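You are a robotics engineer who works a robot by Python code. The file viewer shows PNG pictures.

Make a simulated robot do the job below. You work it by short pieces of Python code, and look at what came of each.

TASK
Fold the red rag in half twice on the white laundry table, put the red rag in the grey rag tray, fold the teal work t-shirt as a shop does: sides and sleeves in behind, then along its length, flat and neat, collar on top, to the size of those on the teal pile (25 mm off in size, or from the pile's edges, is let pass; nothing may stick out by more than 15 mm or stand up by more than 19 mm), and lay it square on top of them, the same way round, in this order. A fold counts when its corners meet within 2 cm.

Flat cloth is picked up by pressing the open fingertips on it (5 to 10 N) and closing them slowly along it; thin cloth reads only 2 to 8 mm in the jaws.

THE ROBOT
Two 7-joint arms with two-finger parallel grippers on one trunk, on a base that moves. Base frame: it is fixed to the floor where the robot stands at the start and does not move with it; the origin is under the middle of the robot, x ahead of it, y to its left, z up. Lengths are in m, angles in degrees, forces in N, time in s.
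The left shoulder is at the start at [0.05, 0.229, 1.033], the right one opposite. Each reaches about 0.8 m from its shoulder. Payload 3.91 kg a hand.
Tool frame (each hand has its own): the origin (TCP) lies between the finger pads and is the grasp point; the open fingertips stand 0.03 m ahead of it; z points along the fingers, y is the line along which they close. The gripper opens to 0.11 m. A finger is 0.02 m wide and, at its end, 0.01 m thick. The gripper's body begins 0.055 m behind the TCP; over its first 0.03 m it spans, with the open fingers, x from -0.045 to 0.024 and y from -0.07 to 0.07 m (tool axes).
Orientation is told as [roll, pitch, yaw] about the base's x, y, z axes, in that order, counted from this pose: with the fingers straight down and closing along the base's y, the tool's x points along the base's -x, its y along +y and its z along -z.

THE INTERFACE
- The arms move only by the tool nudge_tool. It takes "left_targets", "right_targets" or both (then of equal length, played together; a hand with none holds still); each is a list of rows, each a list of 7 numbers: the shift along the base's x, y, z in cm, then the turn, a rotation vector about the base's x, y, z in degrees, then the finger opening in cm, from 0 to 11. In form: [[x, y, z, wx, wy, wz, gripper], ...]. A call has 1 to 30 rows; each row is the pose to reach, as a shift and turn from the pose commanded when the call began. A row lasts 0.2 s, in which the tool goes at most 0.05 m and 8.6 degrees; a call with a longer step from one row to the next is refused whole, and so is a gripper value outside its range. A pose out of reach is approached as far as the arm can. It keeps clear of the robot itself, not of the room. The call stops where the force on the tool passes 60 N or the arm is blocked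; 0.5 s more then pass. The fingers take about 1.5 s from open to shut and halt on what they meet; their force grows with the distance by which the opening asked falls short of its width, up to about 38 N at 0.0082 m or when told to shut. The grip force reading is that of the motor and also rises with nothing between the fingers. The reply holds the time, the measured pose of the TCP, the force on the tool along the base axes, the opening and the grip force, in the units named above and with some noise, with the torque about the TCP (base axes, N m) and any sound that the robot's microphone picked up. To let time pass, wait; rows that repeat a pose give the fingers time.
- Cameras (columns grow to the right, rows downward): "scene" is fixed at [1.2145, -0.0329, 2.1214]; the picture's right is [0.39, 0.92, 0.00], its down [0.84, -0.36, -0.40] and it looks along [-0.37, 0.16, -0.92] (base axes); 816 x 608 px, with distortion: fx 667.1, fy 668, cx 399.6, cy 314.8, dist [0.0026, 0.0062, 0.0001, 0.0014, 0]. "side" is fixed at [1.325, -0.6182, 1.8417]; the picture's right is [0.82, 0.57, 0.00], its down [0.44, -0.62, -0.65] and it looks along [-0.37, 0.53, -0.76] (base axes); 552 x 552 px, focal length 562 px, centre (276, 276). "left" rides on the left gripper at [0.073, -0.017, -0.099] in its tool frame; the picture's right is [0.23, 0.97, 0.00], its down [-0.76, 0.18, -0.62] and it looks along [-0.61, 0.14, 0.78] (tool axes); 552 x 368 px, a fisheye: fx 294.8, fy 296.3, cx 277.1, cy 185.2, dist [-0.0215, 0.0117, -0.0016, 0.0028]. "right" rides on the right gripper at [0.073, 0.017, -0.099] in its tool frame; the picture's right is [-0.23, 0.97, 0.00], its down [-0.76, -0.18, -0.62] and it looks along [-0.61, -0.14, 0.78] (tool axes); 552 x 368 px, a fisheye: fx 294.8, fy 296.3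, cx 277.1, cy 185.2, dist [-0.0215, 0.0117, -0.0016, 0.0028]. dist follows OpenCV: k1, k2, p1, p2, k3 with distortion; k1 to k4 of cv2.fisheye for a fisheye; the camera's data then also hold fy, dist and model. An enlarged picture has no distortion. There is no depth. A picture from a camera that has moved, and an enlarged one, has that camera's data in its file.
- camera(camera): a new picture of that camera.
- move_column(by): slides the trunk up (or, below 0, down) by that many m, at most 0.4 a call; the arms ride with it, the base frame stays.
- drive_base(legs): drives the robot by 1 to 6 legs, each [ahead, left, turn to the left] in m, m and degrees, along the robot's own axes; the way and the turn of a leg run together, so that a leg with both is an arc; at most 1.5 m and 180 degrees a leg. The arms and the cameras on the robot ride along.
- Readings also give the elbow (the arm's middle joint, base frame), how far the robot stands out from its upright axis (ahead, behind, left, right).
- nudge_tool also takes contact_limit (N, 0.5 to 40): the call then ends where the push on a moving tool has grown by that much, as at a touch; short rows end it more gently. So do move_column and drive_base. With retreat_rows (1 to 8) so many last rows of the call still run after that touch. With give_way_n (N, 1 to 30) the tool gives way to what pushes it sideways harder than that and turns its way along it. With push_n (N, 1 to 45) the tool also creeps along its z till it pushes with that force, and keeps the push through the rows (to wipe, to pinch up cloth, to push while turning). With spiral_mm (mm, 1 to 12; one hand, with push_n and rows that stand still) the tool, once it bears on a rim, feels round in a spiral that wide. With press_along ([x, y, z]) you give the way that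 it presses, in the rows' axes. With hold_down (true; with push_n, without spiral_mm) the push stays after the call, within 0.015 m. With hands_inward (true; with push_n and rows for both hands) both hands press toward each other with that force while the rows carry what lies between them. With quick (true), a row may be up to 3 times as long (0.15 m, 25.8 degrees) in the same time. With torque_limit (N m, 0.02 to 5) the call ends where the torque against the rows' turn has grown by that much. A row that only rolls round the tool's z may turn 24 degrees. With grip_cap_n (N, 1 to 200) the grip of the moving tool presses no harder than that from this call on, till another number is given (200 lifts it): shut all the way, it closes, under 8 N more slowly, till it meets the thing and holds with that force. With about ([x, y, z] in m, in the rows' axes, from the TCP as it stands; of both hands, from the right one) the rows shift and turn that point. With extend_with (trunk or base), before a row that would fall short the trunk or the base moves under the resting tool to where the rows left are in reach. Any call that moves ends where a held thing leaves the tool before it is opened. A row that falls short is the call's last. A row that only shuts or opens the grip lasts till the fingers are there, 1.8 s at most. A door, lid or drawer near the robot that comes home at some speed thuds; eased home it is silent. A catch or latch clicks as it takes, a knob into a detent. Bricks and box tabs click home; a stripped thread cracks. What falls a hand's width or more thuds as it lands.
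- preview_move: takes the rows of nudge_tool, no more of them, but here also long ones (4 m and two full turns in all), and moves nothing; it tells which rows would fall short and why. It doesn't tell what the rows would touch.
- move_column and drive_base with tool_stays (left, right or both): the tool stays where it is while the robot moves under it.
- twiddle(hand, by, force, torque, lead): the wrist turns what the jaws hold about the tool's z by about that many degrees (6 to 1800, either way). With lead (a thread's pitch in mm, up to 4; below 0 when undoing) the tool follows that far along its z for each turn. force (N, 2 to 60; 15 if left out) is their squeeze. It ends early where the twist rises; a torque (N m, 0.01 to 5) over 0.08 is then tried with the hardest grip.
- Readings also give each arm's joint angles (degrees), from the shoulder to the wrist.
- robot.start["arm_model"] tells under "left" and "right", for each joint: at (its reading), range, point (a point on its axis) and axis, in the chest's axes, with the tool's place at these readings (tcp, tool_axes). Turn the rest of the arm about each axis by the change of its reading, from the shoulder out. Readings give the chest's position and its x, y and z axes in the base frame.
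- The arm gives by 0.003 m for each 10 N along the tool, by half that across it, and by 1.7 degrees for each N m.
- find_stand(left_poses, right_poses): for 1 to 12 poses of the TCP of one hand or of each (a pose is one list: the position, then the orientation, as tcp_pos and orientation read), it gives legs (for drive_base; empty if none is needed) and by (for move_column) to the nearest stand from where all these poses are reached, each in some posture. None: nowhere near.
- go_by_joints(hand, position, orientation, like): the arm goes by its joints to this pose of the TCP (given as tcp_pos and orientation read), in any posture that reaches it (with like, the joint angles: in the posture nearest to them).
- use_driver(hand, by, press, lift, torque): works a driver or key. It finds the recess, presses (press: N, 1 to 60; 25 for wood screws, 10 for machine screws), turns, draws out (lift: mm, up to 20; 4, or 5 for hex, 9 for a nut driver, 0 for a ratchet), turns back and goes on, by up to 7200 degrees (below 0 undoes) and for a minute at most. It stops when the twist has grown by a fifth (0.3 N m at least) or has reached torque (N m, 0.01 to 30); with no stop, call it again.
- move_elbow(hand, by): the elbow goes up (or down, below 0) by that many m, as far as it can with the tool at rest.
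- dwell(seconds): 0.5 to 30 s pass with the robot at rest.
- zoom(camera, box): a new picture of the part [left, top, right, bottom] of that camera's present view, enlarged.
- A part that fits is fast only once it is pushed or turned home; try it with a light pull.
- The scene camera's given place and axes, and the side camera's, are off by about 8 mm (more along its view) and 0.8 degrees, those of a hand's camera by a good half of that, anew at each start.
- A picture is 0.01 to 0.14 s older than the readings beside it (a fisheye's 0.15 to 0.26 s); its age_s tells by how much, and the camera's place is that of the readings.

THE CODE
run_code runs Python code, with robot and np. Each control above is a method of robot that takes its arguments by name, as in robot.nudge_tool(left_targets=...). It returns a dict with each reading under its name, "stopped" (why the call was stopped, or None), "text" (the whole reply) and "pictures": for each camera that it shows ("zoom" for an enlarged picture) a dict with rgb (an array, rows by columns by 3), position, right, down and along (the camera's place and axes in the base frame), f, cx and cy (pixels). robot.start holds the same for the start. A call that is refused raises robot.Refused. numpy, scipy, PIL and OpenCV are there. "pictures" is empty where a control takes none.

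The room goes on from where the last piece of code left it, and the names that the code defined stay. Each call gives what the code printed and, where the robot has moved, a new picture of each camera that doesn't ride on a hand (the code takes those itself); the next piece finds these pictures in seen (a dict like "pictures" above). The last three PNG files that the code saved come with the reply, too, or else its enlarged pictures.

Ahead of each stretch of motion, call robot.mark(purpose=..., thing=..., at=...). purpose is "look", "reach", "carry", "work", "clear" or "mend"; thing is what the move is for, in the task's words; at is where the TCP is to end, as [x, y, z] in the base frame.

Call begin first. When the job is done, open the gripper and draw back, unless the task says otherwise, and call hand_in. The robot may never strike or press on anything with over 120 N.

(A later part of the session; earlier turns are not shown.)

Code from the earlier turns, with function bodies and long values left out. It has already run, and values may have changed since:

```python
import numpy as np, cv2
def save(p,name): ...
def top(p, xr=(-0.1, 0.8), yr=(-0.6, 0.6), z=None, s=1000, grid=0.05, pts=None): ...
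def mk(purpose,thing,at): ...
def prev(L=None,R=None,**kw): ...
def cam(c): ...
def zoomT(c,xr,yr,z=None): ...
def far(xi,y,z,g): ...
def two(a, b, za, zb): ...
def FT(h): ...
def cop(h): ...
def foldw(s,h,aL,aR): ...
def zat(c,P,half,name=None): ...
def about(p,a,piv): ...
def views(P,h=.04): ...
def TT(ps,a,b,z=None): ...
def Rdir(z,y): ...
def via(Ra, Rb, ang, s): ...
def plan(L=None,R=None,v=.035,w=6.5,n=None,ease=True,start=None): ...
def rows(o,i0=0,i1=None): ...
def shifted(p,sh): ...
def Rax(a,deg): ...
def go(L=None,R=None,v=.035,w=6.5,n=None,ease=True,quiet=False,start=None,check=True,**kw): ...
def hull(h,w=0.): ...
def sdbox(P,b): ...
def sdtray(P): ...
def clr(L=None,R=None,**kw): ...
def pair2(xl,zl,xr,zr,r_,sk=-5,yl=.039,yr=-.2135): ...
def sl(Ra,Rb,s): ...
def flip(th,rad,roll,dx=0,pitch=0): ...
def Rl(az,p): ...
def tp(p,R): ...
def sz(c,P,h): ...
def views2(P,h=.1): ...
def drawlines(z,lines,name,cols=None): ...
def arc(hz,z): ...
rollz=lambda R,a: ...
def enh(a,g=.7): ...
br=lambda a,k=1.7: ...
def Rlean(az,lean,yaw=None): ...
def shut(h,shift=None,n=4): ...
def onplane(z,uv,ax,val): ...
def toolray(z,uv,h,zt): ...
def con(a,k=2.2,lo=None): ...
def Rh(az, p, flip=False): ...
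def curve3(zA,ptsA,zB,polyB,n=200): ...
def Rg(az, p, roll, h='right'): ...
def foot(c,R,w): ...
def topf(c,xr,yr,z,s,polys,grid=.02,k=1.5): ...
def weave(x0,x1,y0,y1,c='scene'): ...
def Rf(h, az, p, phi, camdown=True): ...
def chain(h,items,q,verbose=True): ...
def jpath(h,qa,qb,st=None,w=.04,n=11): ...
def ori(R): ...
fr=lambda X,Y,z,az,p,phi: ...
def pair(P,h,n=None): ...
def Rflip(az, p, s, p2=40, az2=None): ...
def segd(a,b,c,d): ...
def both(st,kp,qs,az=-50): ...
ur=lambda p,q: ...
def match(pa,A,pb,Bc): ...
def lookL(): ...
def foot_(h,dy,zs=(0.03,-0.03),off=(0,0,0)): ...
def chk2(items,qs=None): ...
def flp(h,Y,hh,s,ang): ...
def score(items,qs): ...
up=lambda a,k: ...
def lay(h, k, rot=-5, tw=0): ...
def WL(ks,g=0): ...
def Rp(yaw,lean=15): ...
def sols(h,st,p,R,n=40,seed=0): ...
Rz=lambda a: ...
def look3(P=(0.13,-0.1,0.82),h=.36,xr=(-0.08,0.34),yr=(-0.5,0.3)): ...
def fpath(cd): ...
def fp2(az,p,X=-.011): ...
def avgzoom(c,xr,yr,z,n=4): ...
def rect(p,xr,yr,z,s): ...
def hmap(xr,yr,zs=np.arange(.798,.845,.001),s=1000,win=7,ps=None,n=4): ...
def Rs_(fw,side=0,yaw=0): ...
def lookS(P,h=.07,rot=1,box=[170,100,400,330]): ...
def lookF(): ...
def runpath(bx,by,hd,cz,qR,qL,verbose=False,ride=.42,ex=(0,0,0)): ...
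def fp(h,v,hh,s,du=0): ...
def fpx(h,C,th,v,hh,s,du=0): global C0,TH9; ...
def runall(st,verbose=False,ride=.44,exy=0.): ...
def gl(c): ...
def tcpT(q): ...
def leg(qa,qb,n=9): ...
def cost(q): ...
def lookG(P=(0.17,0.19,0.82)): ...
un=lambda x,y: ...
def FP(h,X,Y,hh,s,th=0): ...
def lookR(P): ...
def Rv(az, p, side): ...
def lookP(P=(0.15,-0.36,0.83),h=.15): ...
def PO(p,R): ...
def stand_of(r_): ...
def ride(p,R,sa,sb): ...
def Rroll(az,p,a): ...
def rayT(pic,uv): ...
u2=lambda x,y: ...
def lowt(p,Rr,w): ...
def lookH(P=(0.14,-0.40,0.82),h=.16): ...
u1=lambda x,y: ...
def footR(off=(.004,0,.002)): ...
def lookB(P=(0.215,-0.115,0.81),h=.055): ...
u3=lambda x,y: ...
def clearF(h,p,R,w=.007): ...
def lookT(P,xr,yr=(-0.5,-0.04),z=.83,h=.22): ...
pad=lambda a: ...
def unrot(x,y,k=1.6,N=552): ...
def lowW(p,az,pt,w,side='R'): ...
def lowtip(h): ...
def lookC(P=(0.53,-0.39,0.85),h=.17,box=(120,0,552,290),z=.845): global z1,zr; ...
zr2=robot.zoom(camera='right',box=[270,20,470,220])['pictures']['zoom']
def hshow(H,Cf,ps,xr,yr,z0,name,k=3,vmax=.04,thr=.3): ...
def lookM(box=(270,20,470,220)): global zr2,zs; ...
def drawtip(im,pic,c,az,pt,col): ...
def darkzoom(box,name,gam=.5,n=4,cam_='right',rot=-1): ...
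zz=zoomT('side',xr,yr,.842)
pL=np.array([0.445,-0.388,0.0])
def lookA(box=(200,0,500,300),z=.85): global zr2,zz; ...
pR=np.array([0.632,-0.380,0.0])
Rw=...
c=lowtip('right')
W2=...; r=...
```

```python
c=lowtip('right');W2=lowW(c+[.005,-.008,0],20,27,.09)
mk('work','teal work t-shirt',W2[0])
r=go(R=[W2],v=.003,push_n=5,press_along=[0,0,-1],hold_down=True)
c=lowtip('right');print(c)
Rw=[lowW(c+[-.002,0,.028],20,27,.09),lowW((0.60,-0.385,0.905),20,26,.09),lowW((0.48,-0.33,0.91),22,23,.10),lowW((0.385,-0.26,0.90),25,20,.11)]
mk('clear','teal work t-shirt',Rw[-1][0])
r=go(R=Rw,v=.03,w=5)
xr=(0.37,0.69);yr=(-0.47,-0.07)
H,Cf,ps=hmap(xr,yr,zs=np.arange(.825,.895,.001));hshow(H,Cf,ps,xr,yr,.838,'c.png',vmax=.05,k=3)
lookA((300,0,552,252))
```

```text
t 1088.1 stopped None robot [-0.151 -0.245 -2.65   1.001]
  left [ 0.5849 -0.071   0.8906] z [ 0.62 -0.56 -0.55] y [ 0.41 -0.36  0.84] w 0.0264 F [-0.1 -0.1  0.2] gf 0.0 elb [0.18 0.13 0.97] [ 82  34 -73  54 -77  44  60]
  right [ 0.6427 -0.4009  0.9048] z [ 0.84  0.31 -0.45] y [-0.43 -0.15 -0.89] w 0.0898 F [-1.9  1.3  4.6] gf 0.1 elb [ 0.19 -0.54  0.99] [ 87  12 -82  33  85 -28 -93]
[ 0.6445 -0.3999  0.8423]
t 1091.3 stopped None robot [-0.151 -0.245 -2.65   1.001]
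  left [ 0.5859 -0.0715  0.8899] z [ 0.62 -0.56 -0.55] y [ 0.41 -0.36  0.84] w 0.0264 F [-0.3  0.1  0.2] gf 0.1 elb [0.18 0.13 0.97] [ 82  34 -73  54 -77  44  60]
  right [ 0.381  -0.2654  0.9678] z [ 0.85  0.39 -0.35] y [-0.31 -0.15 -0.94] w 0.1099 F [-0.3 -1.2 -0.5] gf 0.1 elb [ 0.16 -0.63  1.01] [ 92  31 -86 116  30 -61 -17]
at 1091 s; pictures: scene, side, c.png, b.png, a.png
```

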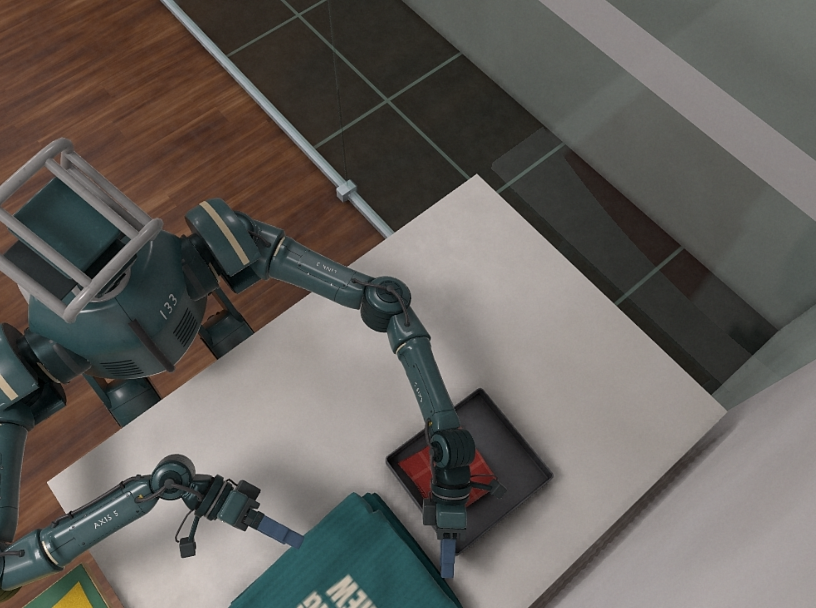

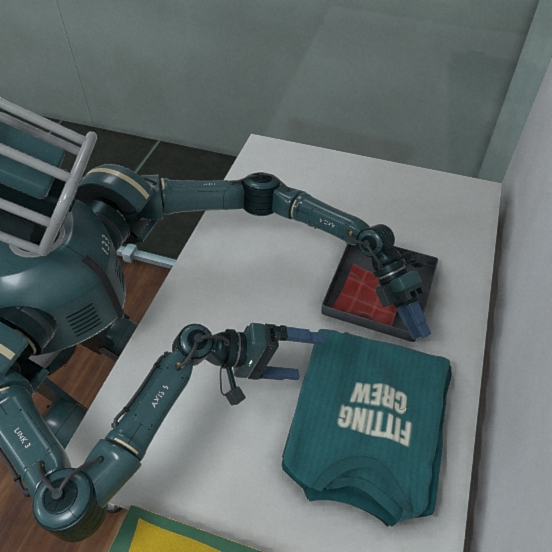

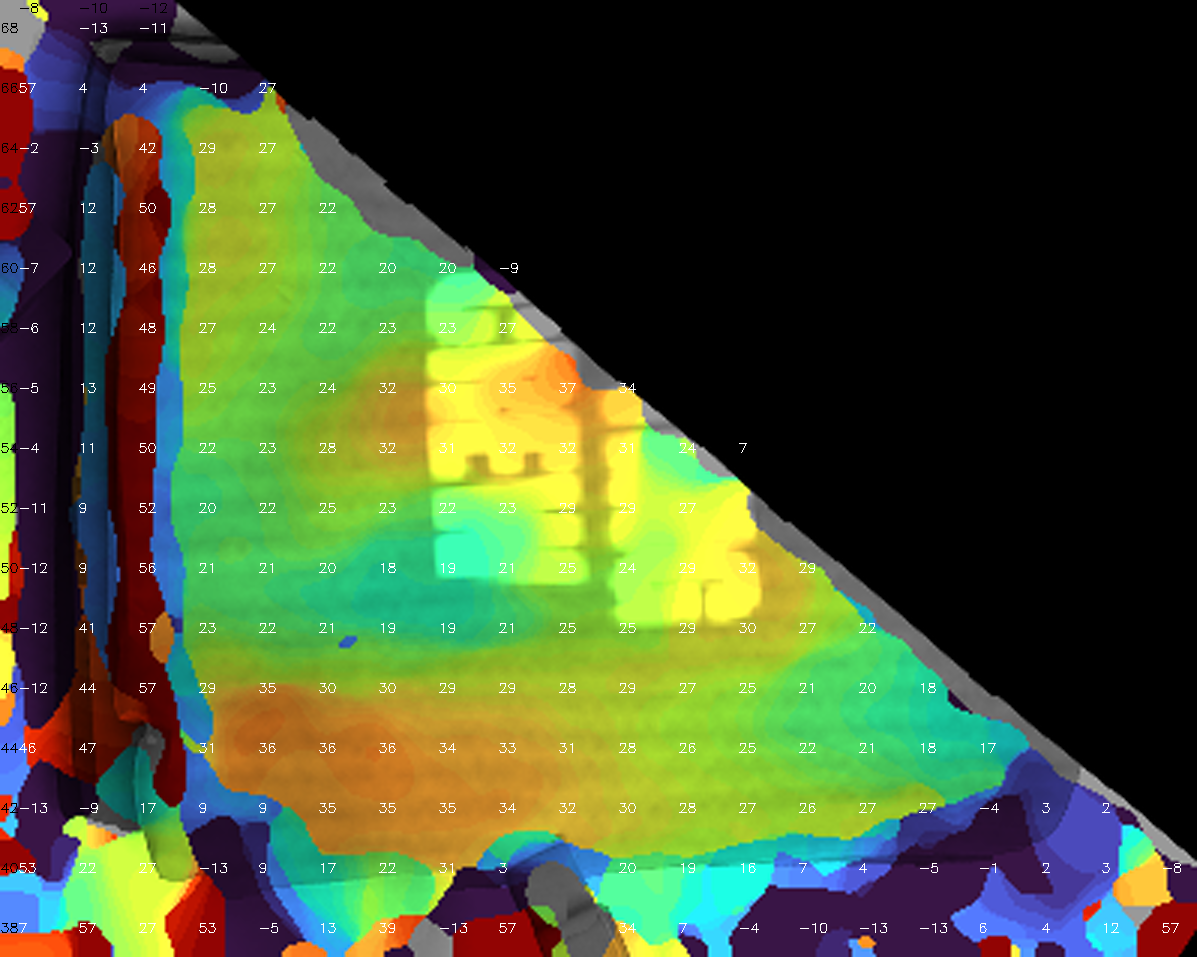

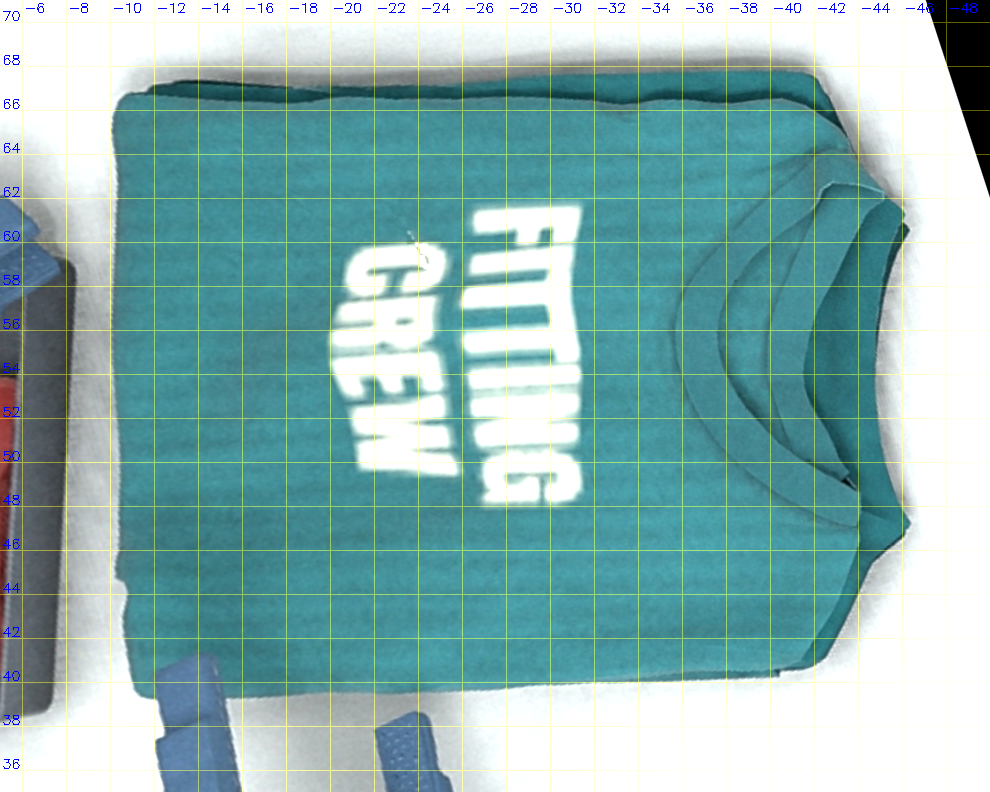

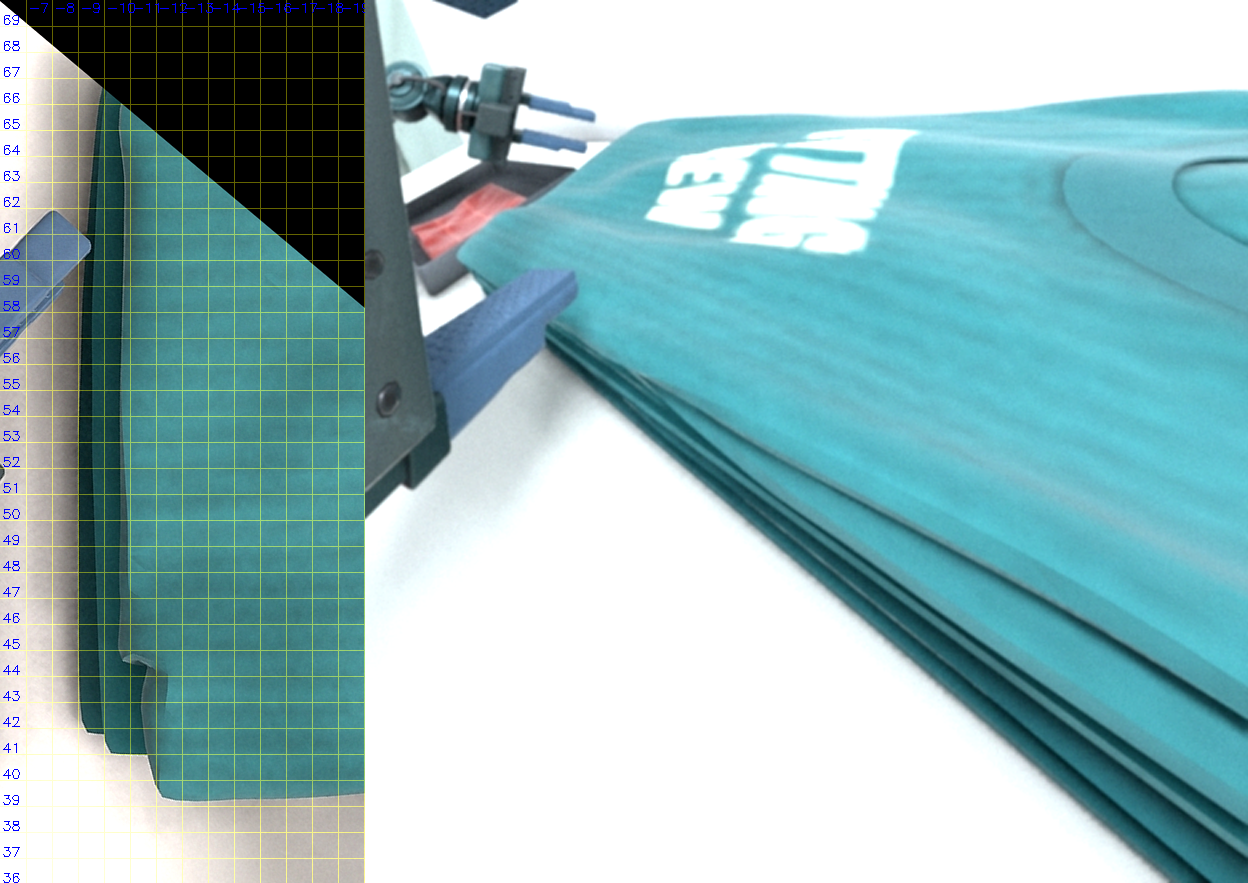

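```python
zr=cam('right');save(up(br(np.rot90(zr['rgb'],-1),2),2),'a.png')
def sil(pic,ax,vals,step=12):
    I=np.rot90(pic['rgb'],-1).astype(float);N=pic['rgb'].shape[0];out=[]
    teal=(I[...,1]>I[...,0]*1.35)&(I[...,2]>I[...,0]*1.3)&(I[...,1]>I[...,2]*.85)
    for x in range(int(I.shape[1]*.3),I.shape[1],step):
        col=np.convolve(teal[:,x].astype(float),np.ones(12),'valid');k=np.where(col>=12)[0]
        if len(k): 
            y=k[0];print(x,y,[onplane(pic,(y,N-1-x),ax,v).round(3) for v in vals])
sil(zr2,0,(0.64,0.66),20)
xr=(0.37,0.69);yr=(-0.47,-0.07)
hs=np.mean([robot.zoom(camera='right',box=[300,0,552,252])['pictures']['zoom']['rgb'].astype(np.float32) for i in range(6)],0)
hp=dict(zr2);hp['rgb']=hs
H2,Cf2,ps2=hmap(xr,yr,zs=np.arange(.83,.895,.001),ps=[ps[1],hp],win=8)
hshow(H2,Cf2,ps2,xr,yr,.838,'b.png',vmax=.05,k=3,thr=.25)
```

```text
165 83 [array([ 0.64 , -0.101,  0.856]), array([ 0.66 , -0.084,  0.847])]
185 76 [array([ 0.64 , -0.145,  0.867]), array([ 0.66 , -0.131,  0.859])]
205 74 [array([ 0.64 , -0.179,  0.869]), array([ 0.66 , -0.167,  0.861])]
225 73 [array([ 0.64 , -0.208,  0.868]), array([ 0.66 , -0.197,  0.86 ])]
245 72 [array([ 0.64 , -0.232,  0.868]), array([ 0.66 , -0.223,  0.86 ])]
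265 72 [array([ 0.64 , -0.253,  0.866]), array([ 0.66 , -0.245,  0.858])]
285 158 [array([ 0.64 , -0.25 ,  0.742]), array([ 0.66 , -0.242,  0.726])]
305 157 [array([ 0.64 , -0.271,  0.75 ]), array([ 0.66 , -0.264,  0.734])]
325 124 [array([ 0.64 , -0.295,  0.8  ]), array([ 0.66 , -0.289,  0.788])]
345 84 [array([ 0.64 , -0.315,  0.849]), array([ 0.66 , -0.311,  0.84 ])]
365 72 [array([ 0.64 , -0.329,  0.861]), array([ 0.66 , -0.326,  0.853])]
385 70 [array([ 0.64 , -0.34 ,  0.862]), array([ 0.66 , -0.338,  0.854])]
405 69 [array([ 0.64 , -0.35 ,  0.862]), array([ 0.66 , -0.348,  0.854])]
425 66 [array([ 0.64 , -0.36 ,  0.864]), array([ 0.66 , -0.358,  0.856])]
445 63 [array([ 0.64 , -0.368,  0.866]), array([ 0.66 , -0.367,  0.858])]
465 61 [array([ 0.64 , -0.376,  0.866]), array([ 0.66 , -0.376,  0.858])]
485 60 [array([ 0.64 , -0.383,  0.866]), array([ 0.66 , -0.383,  0.858])]
505 58 [array([ 0.64 , -0.39 ,  0.867]), array([ 0.66 , -0.391,  0.859])]
525 57 [array([ 0.64 , -0.396,  0.867]), array([ 0.66 , -0.397,  0.859])]
545 57 [array([ 0.64 , -0.402,  0.866]), array([ 0.66 , -0.403,  0.858])]
at 1091 s; pictures: a.png, b.png
```

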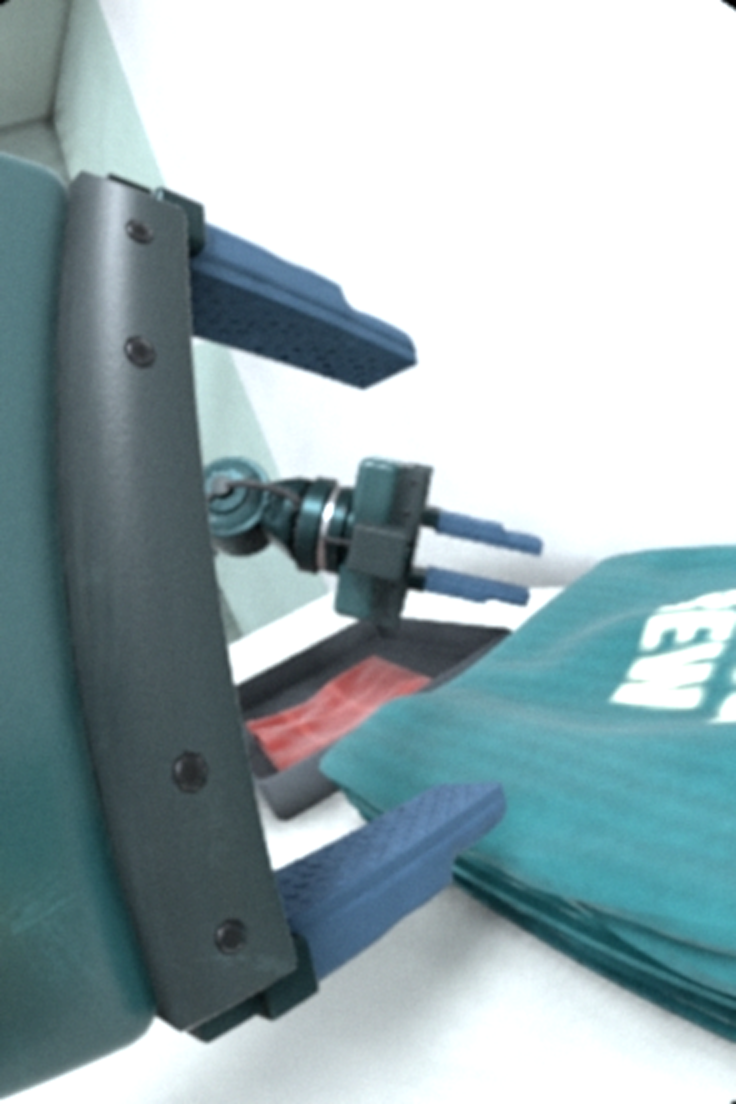

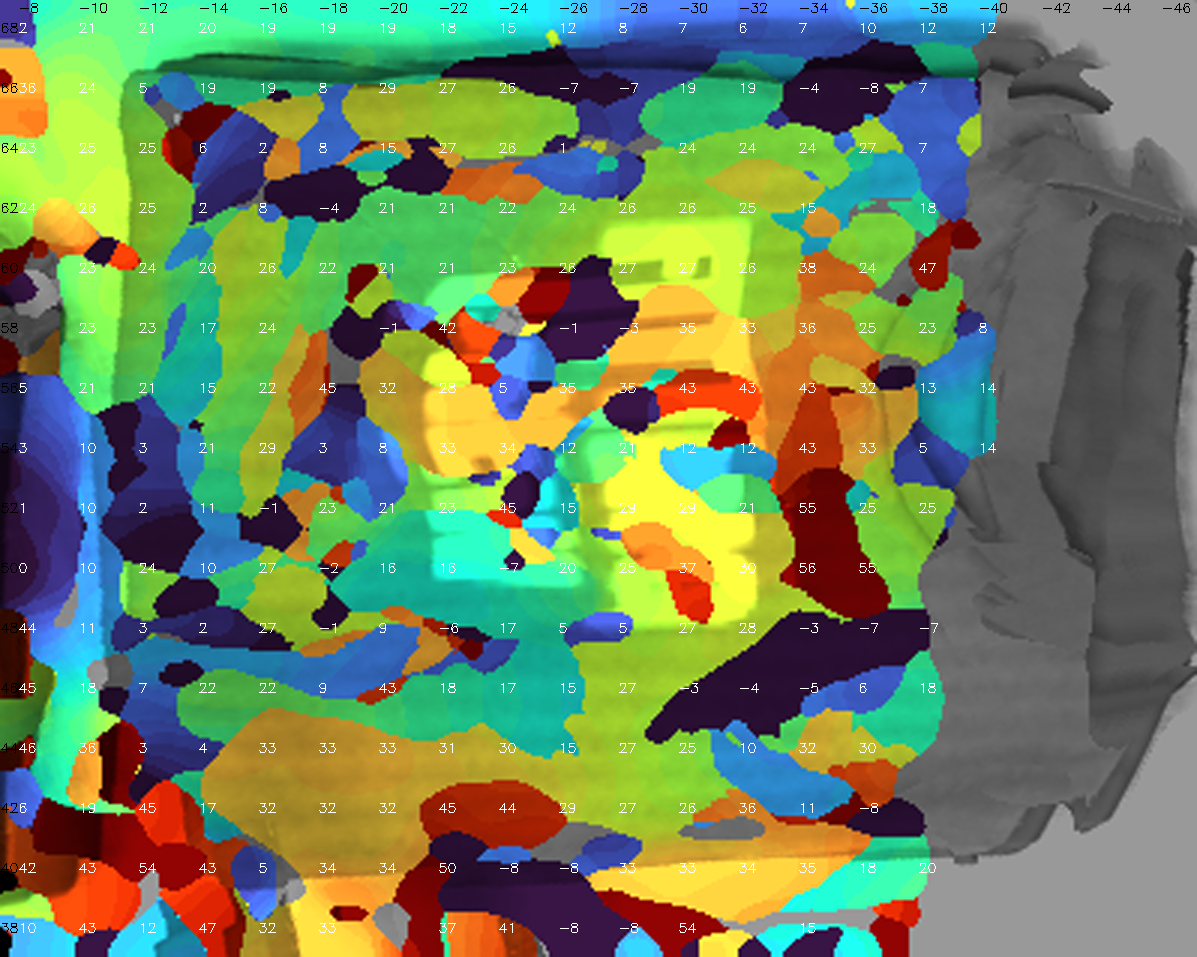

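```python
def pat(x,y,az,pt=20,via=(),F=4):
    mk('work','teal work t-shirt',lowW((x,y,.848),az,pt,.11)[0])
    go(R=list(via)+[lowW((x,y,.882),az,pt,.11)],v=.03,w=6,quiet=True)
    r=go(R=[lowW((x,y,.842),az,pt,.11)],v=.005,contact_limit=F,quiet=True)
    c=lowtip('right');print('pat',c,r['right_ft_force']);return c
c=pat(0.442,-0.150,65,via=[lowW((0.425,-0.18,.897),52,20,.11)])
c=pat(0.558,-0.205,50,via=[lowW(c+[0,0,.035],65,20,.11),lowW((0.51,-0.18,.895),57,20,.11)])
Wh=[lowW(c+[0,0,.037],50,20,.11),lowW((0.565,-0.27,.895),50,20,.11),lowW((0.572,-0.295,.89),50,20,.11)]
mk('work','teal work t-shirt',Wh[-1][0])
r=go(R=Wh,v=.03,w=6)
xr=(0.37,0.69);yr=(-0.47,-0.07)
H,Cf,ps=hmap(xr,yr,zs=np.arange(.825,.895,.001));hshow(H,Cf,ps,xr,yr,.838,'c.png',vmax=.05,k=3)
lookA((200,0,552,352))
```

```text
t 1095.9 stopped stopped in row 10 (right hand): the force on the tool changed by as much as was asked; the commanded pose now lies on the row's line, as far along as the tool got robot [-0.151 -0.245 -2.65   1.002]
  left [ 0.5857 -0.0715  0.89  ] z [ 0.62 -0.56 -0.55] y [ 0.41 -0.36  0.84] w 0.0264 F [-0.2 -0.1  0.3] gf 0.1 elb [0.18 0.13 0.97] [ 82  34 -73  54 -77  43  60]
  right [ 0.4398 -0.1564  0.9213] z [ 0.4   0.85 -0.34] y [-0.14 -0.3  -0.94] w 0.1096 F [-0.5 -1.1  2.2] gf 0.1 elb [ 0.19 -0.56  0.99] [  87   17  -88   77  106  -21 -110]
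pat [ 0.4427 -0.1505  0.8502] [-0.2, -1.2, 2.2]
t 1100.4 stopped stopped in row 10 (right hand): the force on the tool changed by as much as was asked; the commanded pose now lies on the row's line, as far along as the tool got robot [-0.151 -0.245 -2.65   1.003]
  left [ 0.5856 -0.0713  0.8901] z [ 0.62 -0.56 -0.55] y [ 0.41 -0.36  0.84] w 0.0264 F [-0.1 -0.1  0. ] gf 0.1 elb [0.18 0.13 0.97] [ 82  34 -73  54 -78  43  60]
  right [ 0.5541 -0.21    0.9211] z [ 0.6   0.72 -0.34] y [-0.21 -0.27 -0.94] w 0.1096 F [-0.3 -1.2  1.6] gf 0.0 elb [ 0.2  -0.52  0.98] [  85    9  -83   52  108  -24 -118]
pat [ 0.5583 -0.2055  0.85  ] [0.1, -1.2, 1.6]
t 1101.7 stopped None robot [-0.151 -0.245 -2.65   1.004]
  left [ 0.5859 -0.0714  0.8899] z [ 0.62 -0.56 -0.55] y [ 0.41 -0.36  0.84] w 0.0264 F [-0.2  0.1  0.3] gf 0.1 elb [0.18 0.13 0.97] [ 81  34 -73  54 -78  43  59]
  right [ 0.5679 -0.2993  0.9595] z [ 0.6   0.72 -0.34] y [-0.22 -0.26 -0.94] w 0.1099 F [-0.4 -0.8 -0.6] gf 0.0 elb [ 0.19 -0.57  0.99] [  86   18  -75   52  113  -34 -127]
at 1102 s; pictures: scene, side, c.png, b.png, a.png
```

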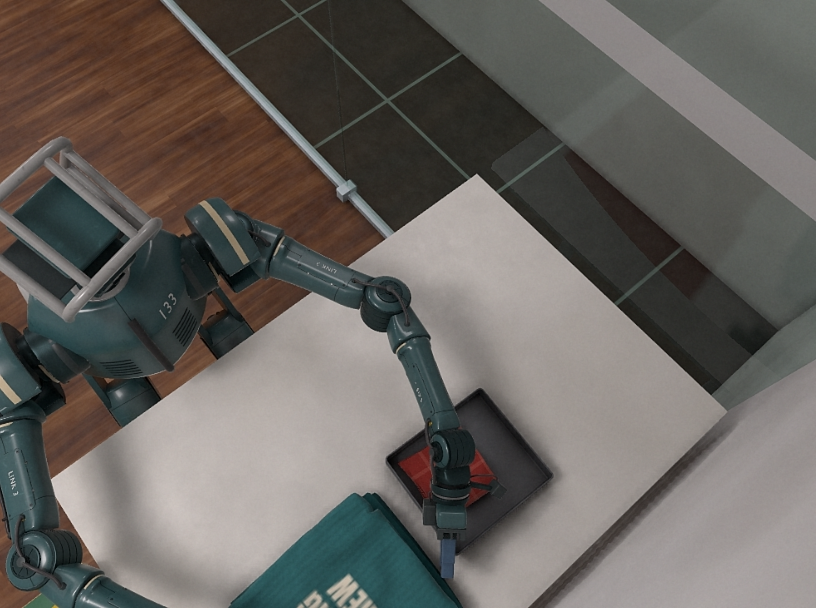

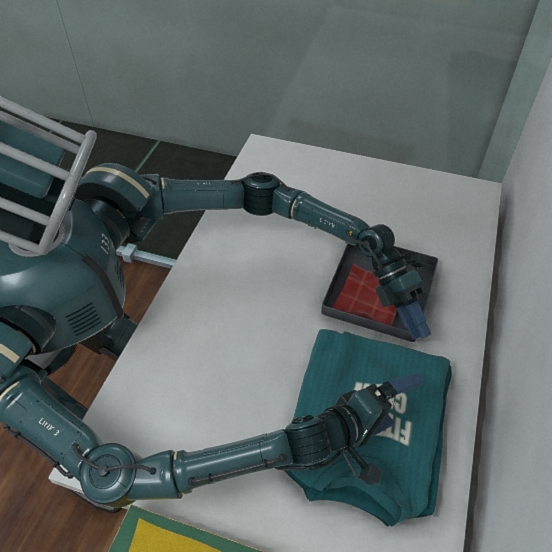

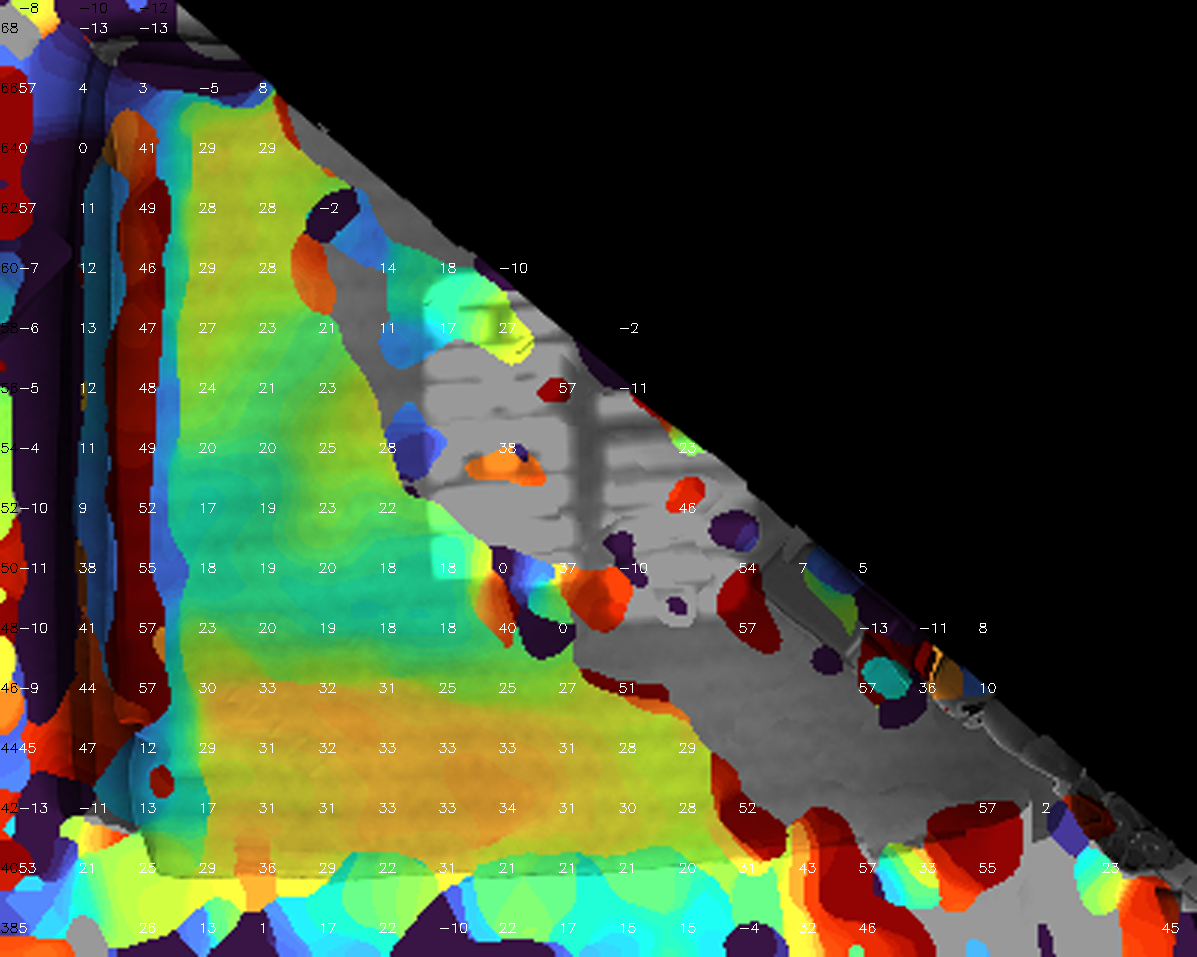

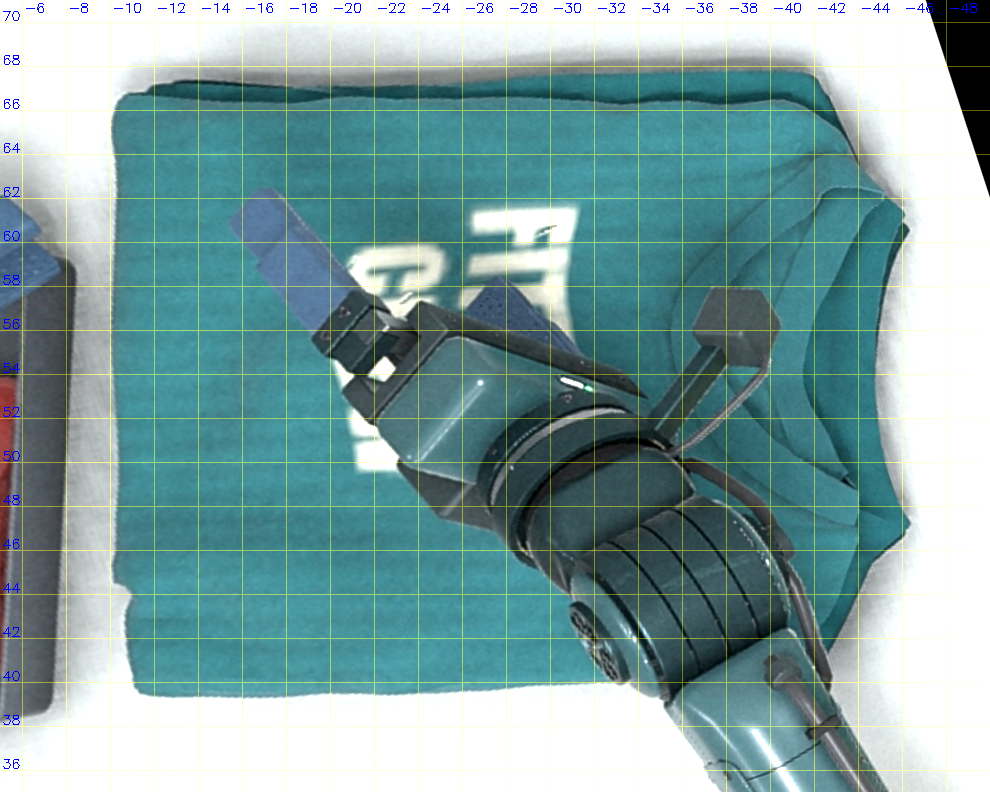

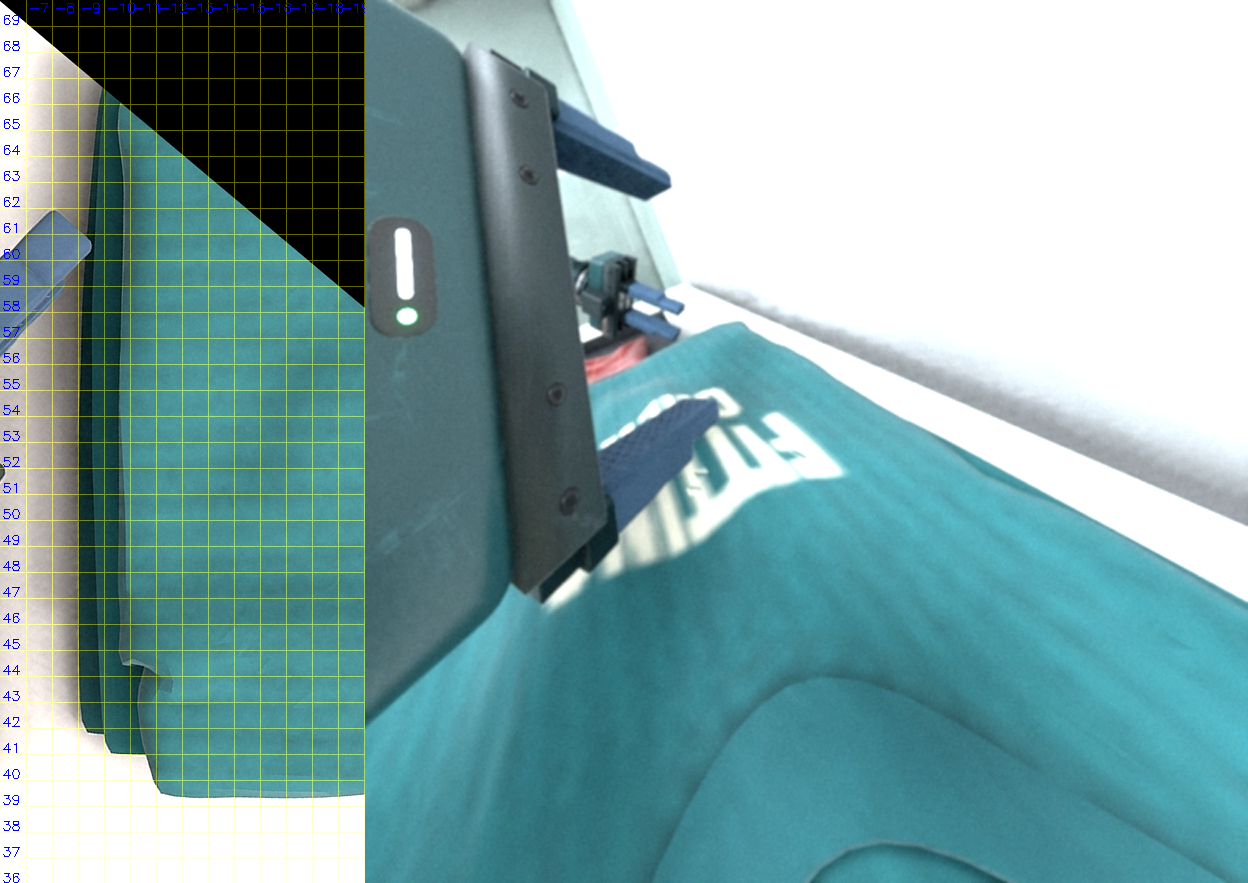

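```python
c=pat(0.574,-0.272,52,pt=22)
c=pat(0.570,-0.335,54,pt=23,via=[lowW(c+[0,0,.036],52,22,.11)])
Wh=[lowW(c+[0,0,.04],54,23,.11),lowW((0.50,-0.40,.905),50,22,.11),lowW((0.40,-0.47,.90),45,18,.11)]
clr(R=Wh)
mk('clear','teal work t-shirt',Wh[-1][0])
r=go(R=Wh,v=.03,w=6)
xr=(0.37,0.69);yr=(-0.47,-0.07)
H,Cf,ps=hmap(xr,yr,zs=np.arange(.825,.895,.001));hshow(H,Cf,ps,xr,yr,.838,'c.png',vmax=.05,k=3)
lookA((250,0,552,302))
```

```text
t 1104.9 stopped stopped in row 10 (right hand): the force on the tool changed by as much as was asked; the commanded pose now lies on the row's line, as far along as the tool got robot [-0.151 -0.245 -2.65   1.004]
  left [ 0.5856 -0.0713  0.89  ] z [ 0.62 -0.56 -0.55] y [ 0.41 -0.36  0.84] w 0.0264 F [0.  0.1 0.1] gf 0.0 elb [0.18 0.13 0.97] [ 81  34 -73  54 -78  43  59]
  right [ 0.5714 -0.2748  0.9214] z [ 0.57  0.73 -0.37] y [-0.23 -0.29 -0.93] w 0.1096 F [-0.1 -1.3  1.8] gf 0.0 elb [ 0.19 -0.54  0.97] [  82   13  -72   46  112  -36 -132]
pat [ 0.5737 -0.2718  0.8501] [0.3, -1.3, 1.8]
t 1108.7 stopped stopped in row 9 (right hand): the force on the tool changed by as much as was asked; the commanded pose now lies on the row's line, as far along as the tool got robot [-0.151 -0.245 -2.65   1.005]
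  left [ 0.5856 -0.0713  0.89  ] z [ 0.62 -0.56 -0.55] y [ 0.41 -0.36  0.84] w 0.0264 F [-0.1  0.1  0.3] gf 0.0 elb [0.18 0.13 0.97] [ 81  34 -73  54 -77  43  59]
  right [ 0.5689 -0.3371  0.9188] z [ 0.54  0.74 -0.39] y [-0.23 -0.32 -0.92] w 0.1096 F [-0.1 -1.4  1.4] gf 0.1 elb [ 0.18 -0.57  0.96] [  80   19  -68   46  115  -43 -140]
pat [ 0.5703 -0.3353  0.8474] [0.3, -1.4, 1.4]
clear {'right': {'body-pile': 0.038, 'fing-pile': 0.009}}
t 1111.3 stopped None robot [-0.151 -0.245 -2.65   1.005]
  left [ 0.5859 -0.0713  0.8898] z [ 0.62 -0.56 -0.55] y [ 0.41 -0.36  0.84] w 0.0264 F [0.2 0.2 0.5] gf 0.1 elb [0.18 0.13 0.97] [ 81  34 -73  54 -77  43  59]
  right [ 0.3934 -0.4752  0.9694] z [ 0.67  0.68 -0.31] y [-0.22 -0.22 -0.95] w 0.1099 F [-0.3 -1.  -0.4] gf 0.0 elb [ 0.01 -0.76  0.98] [  79   67  -72  106  108  -29 -110]
at 1111 s; pictures: scene, side, c.png, b.png, a.png
```

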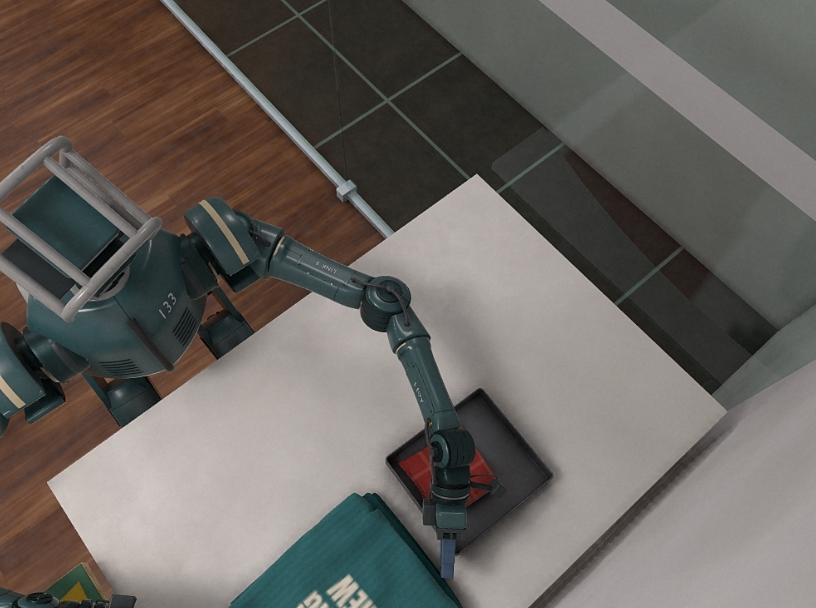

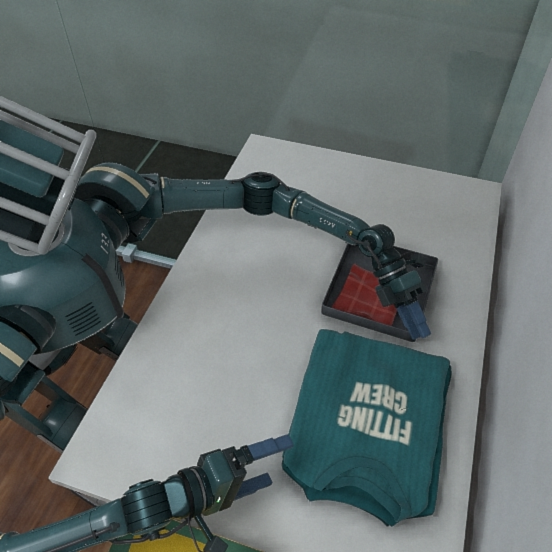

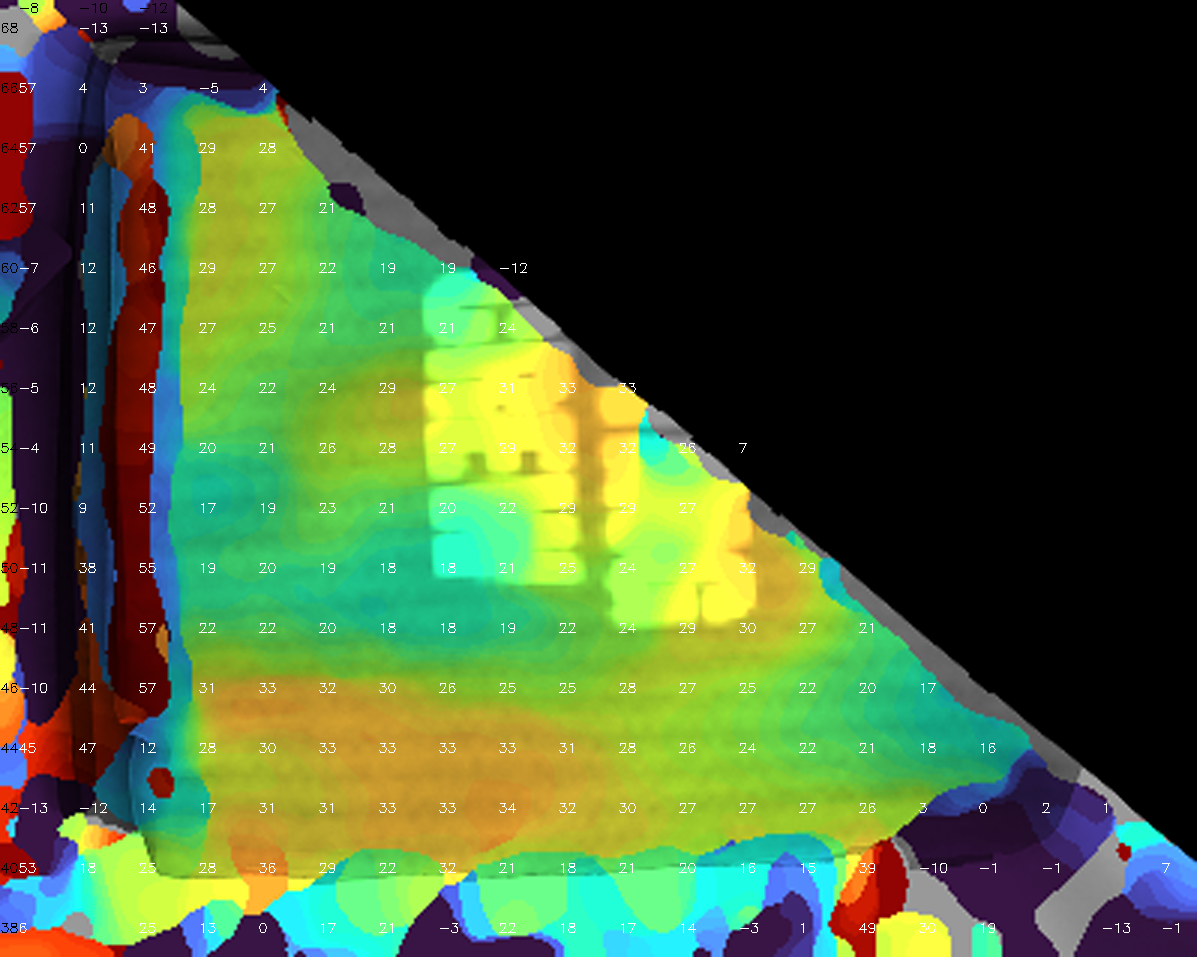

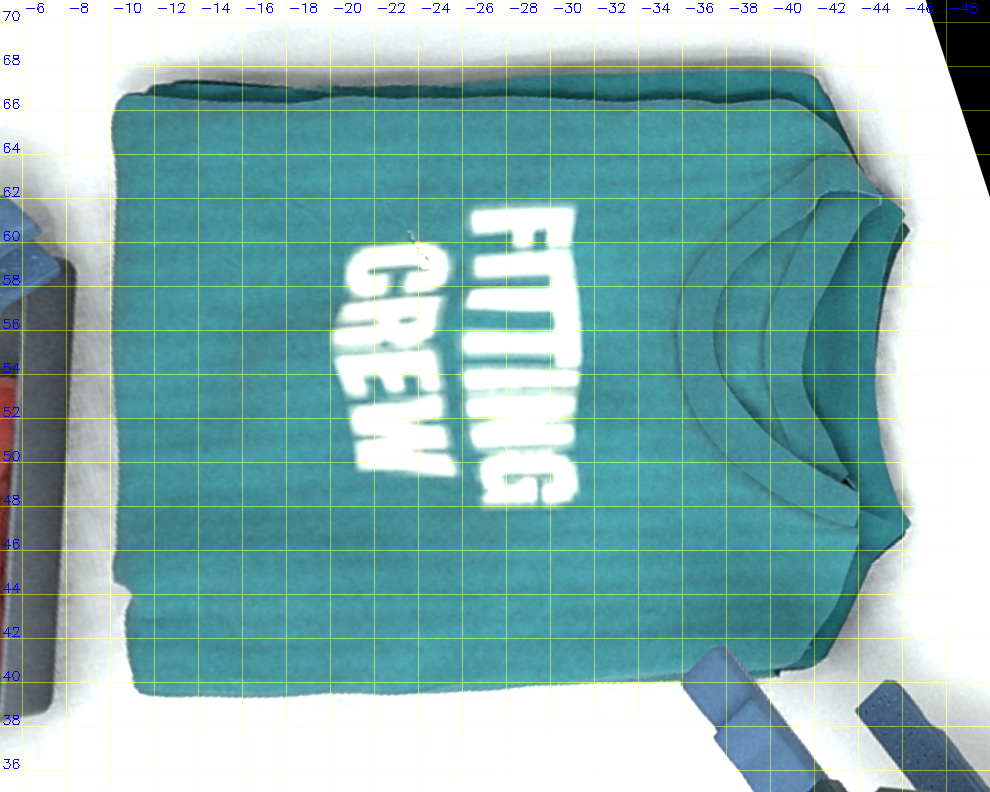

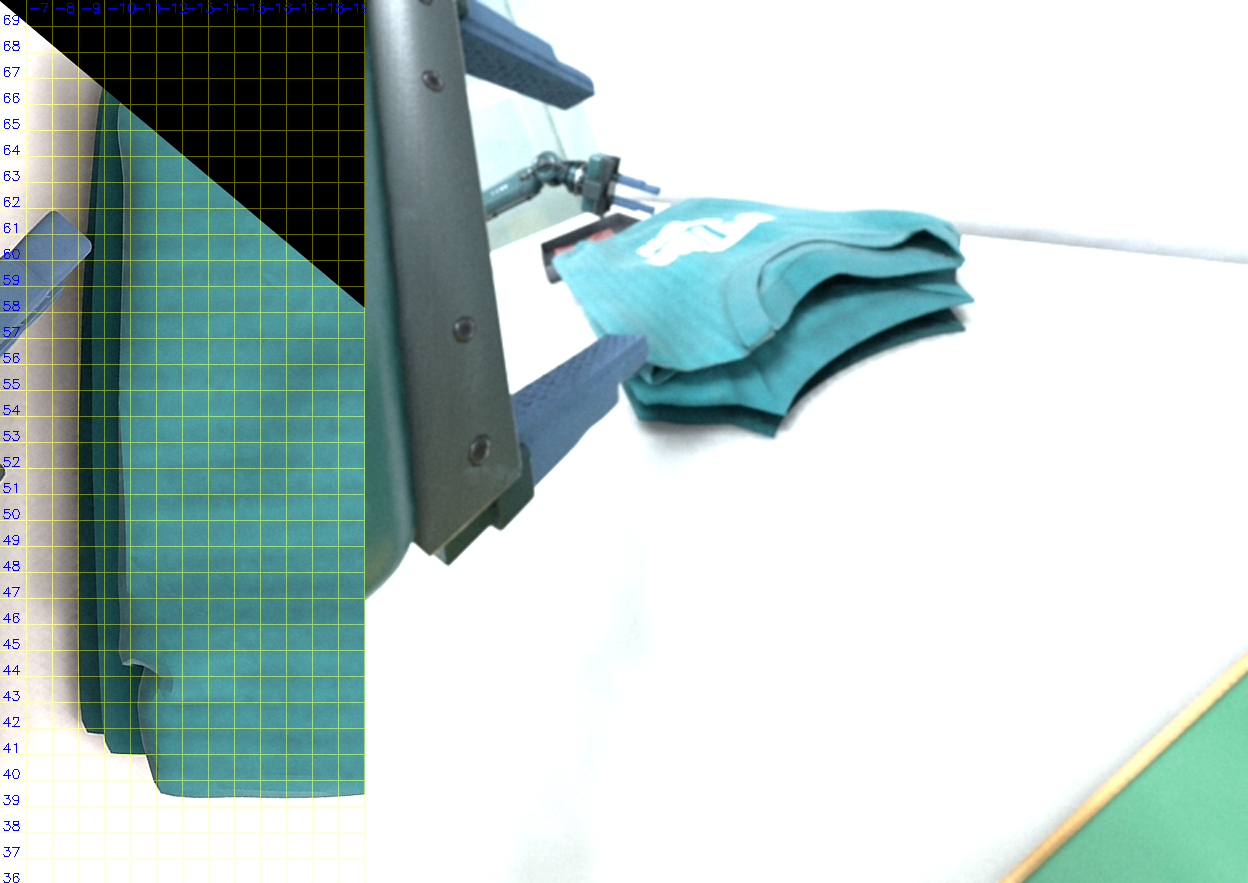

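```python
zh=robot.zoom(camera='right',box=[295,85,415,205])['pictures']['zoom'];zh['cam']='right'
save(up(br(np.rot90(zh['rgb'],-1),2.2),1.6),'a.png')
zs=sz('side',(0.54,-0.39,0.85),.14);save(up(br(zs['rgb'],1.9),1.6),'b.png')
```

```text
at 1111 s; pictures: a.png, b.png
```

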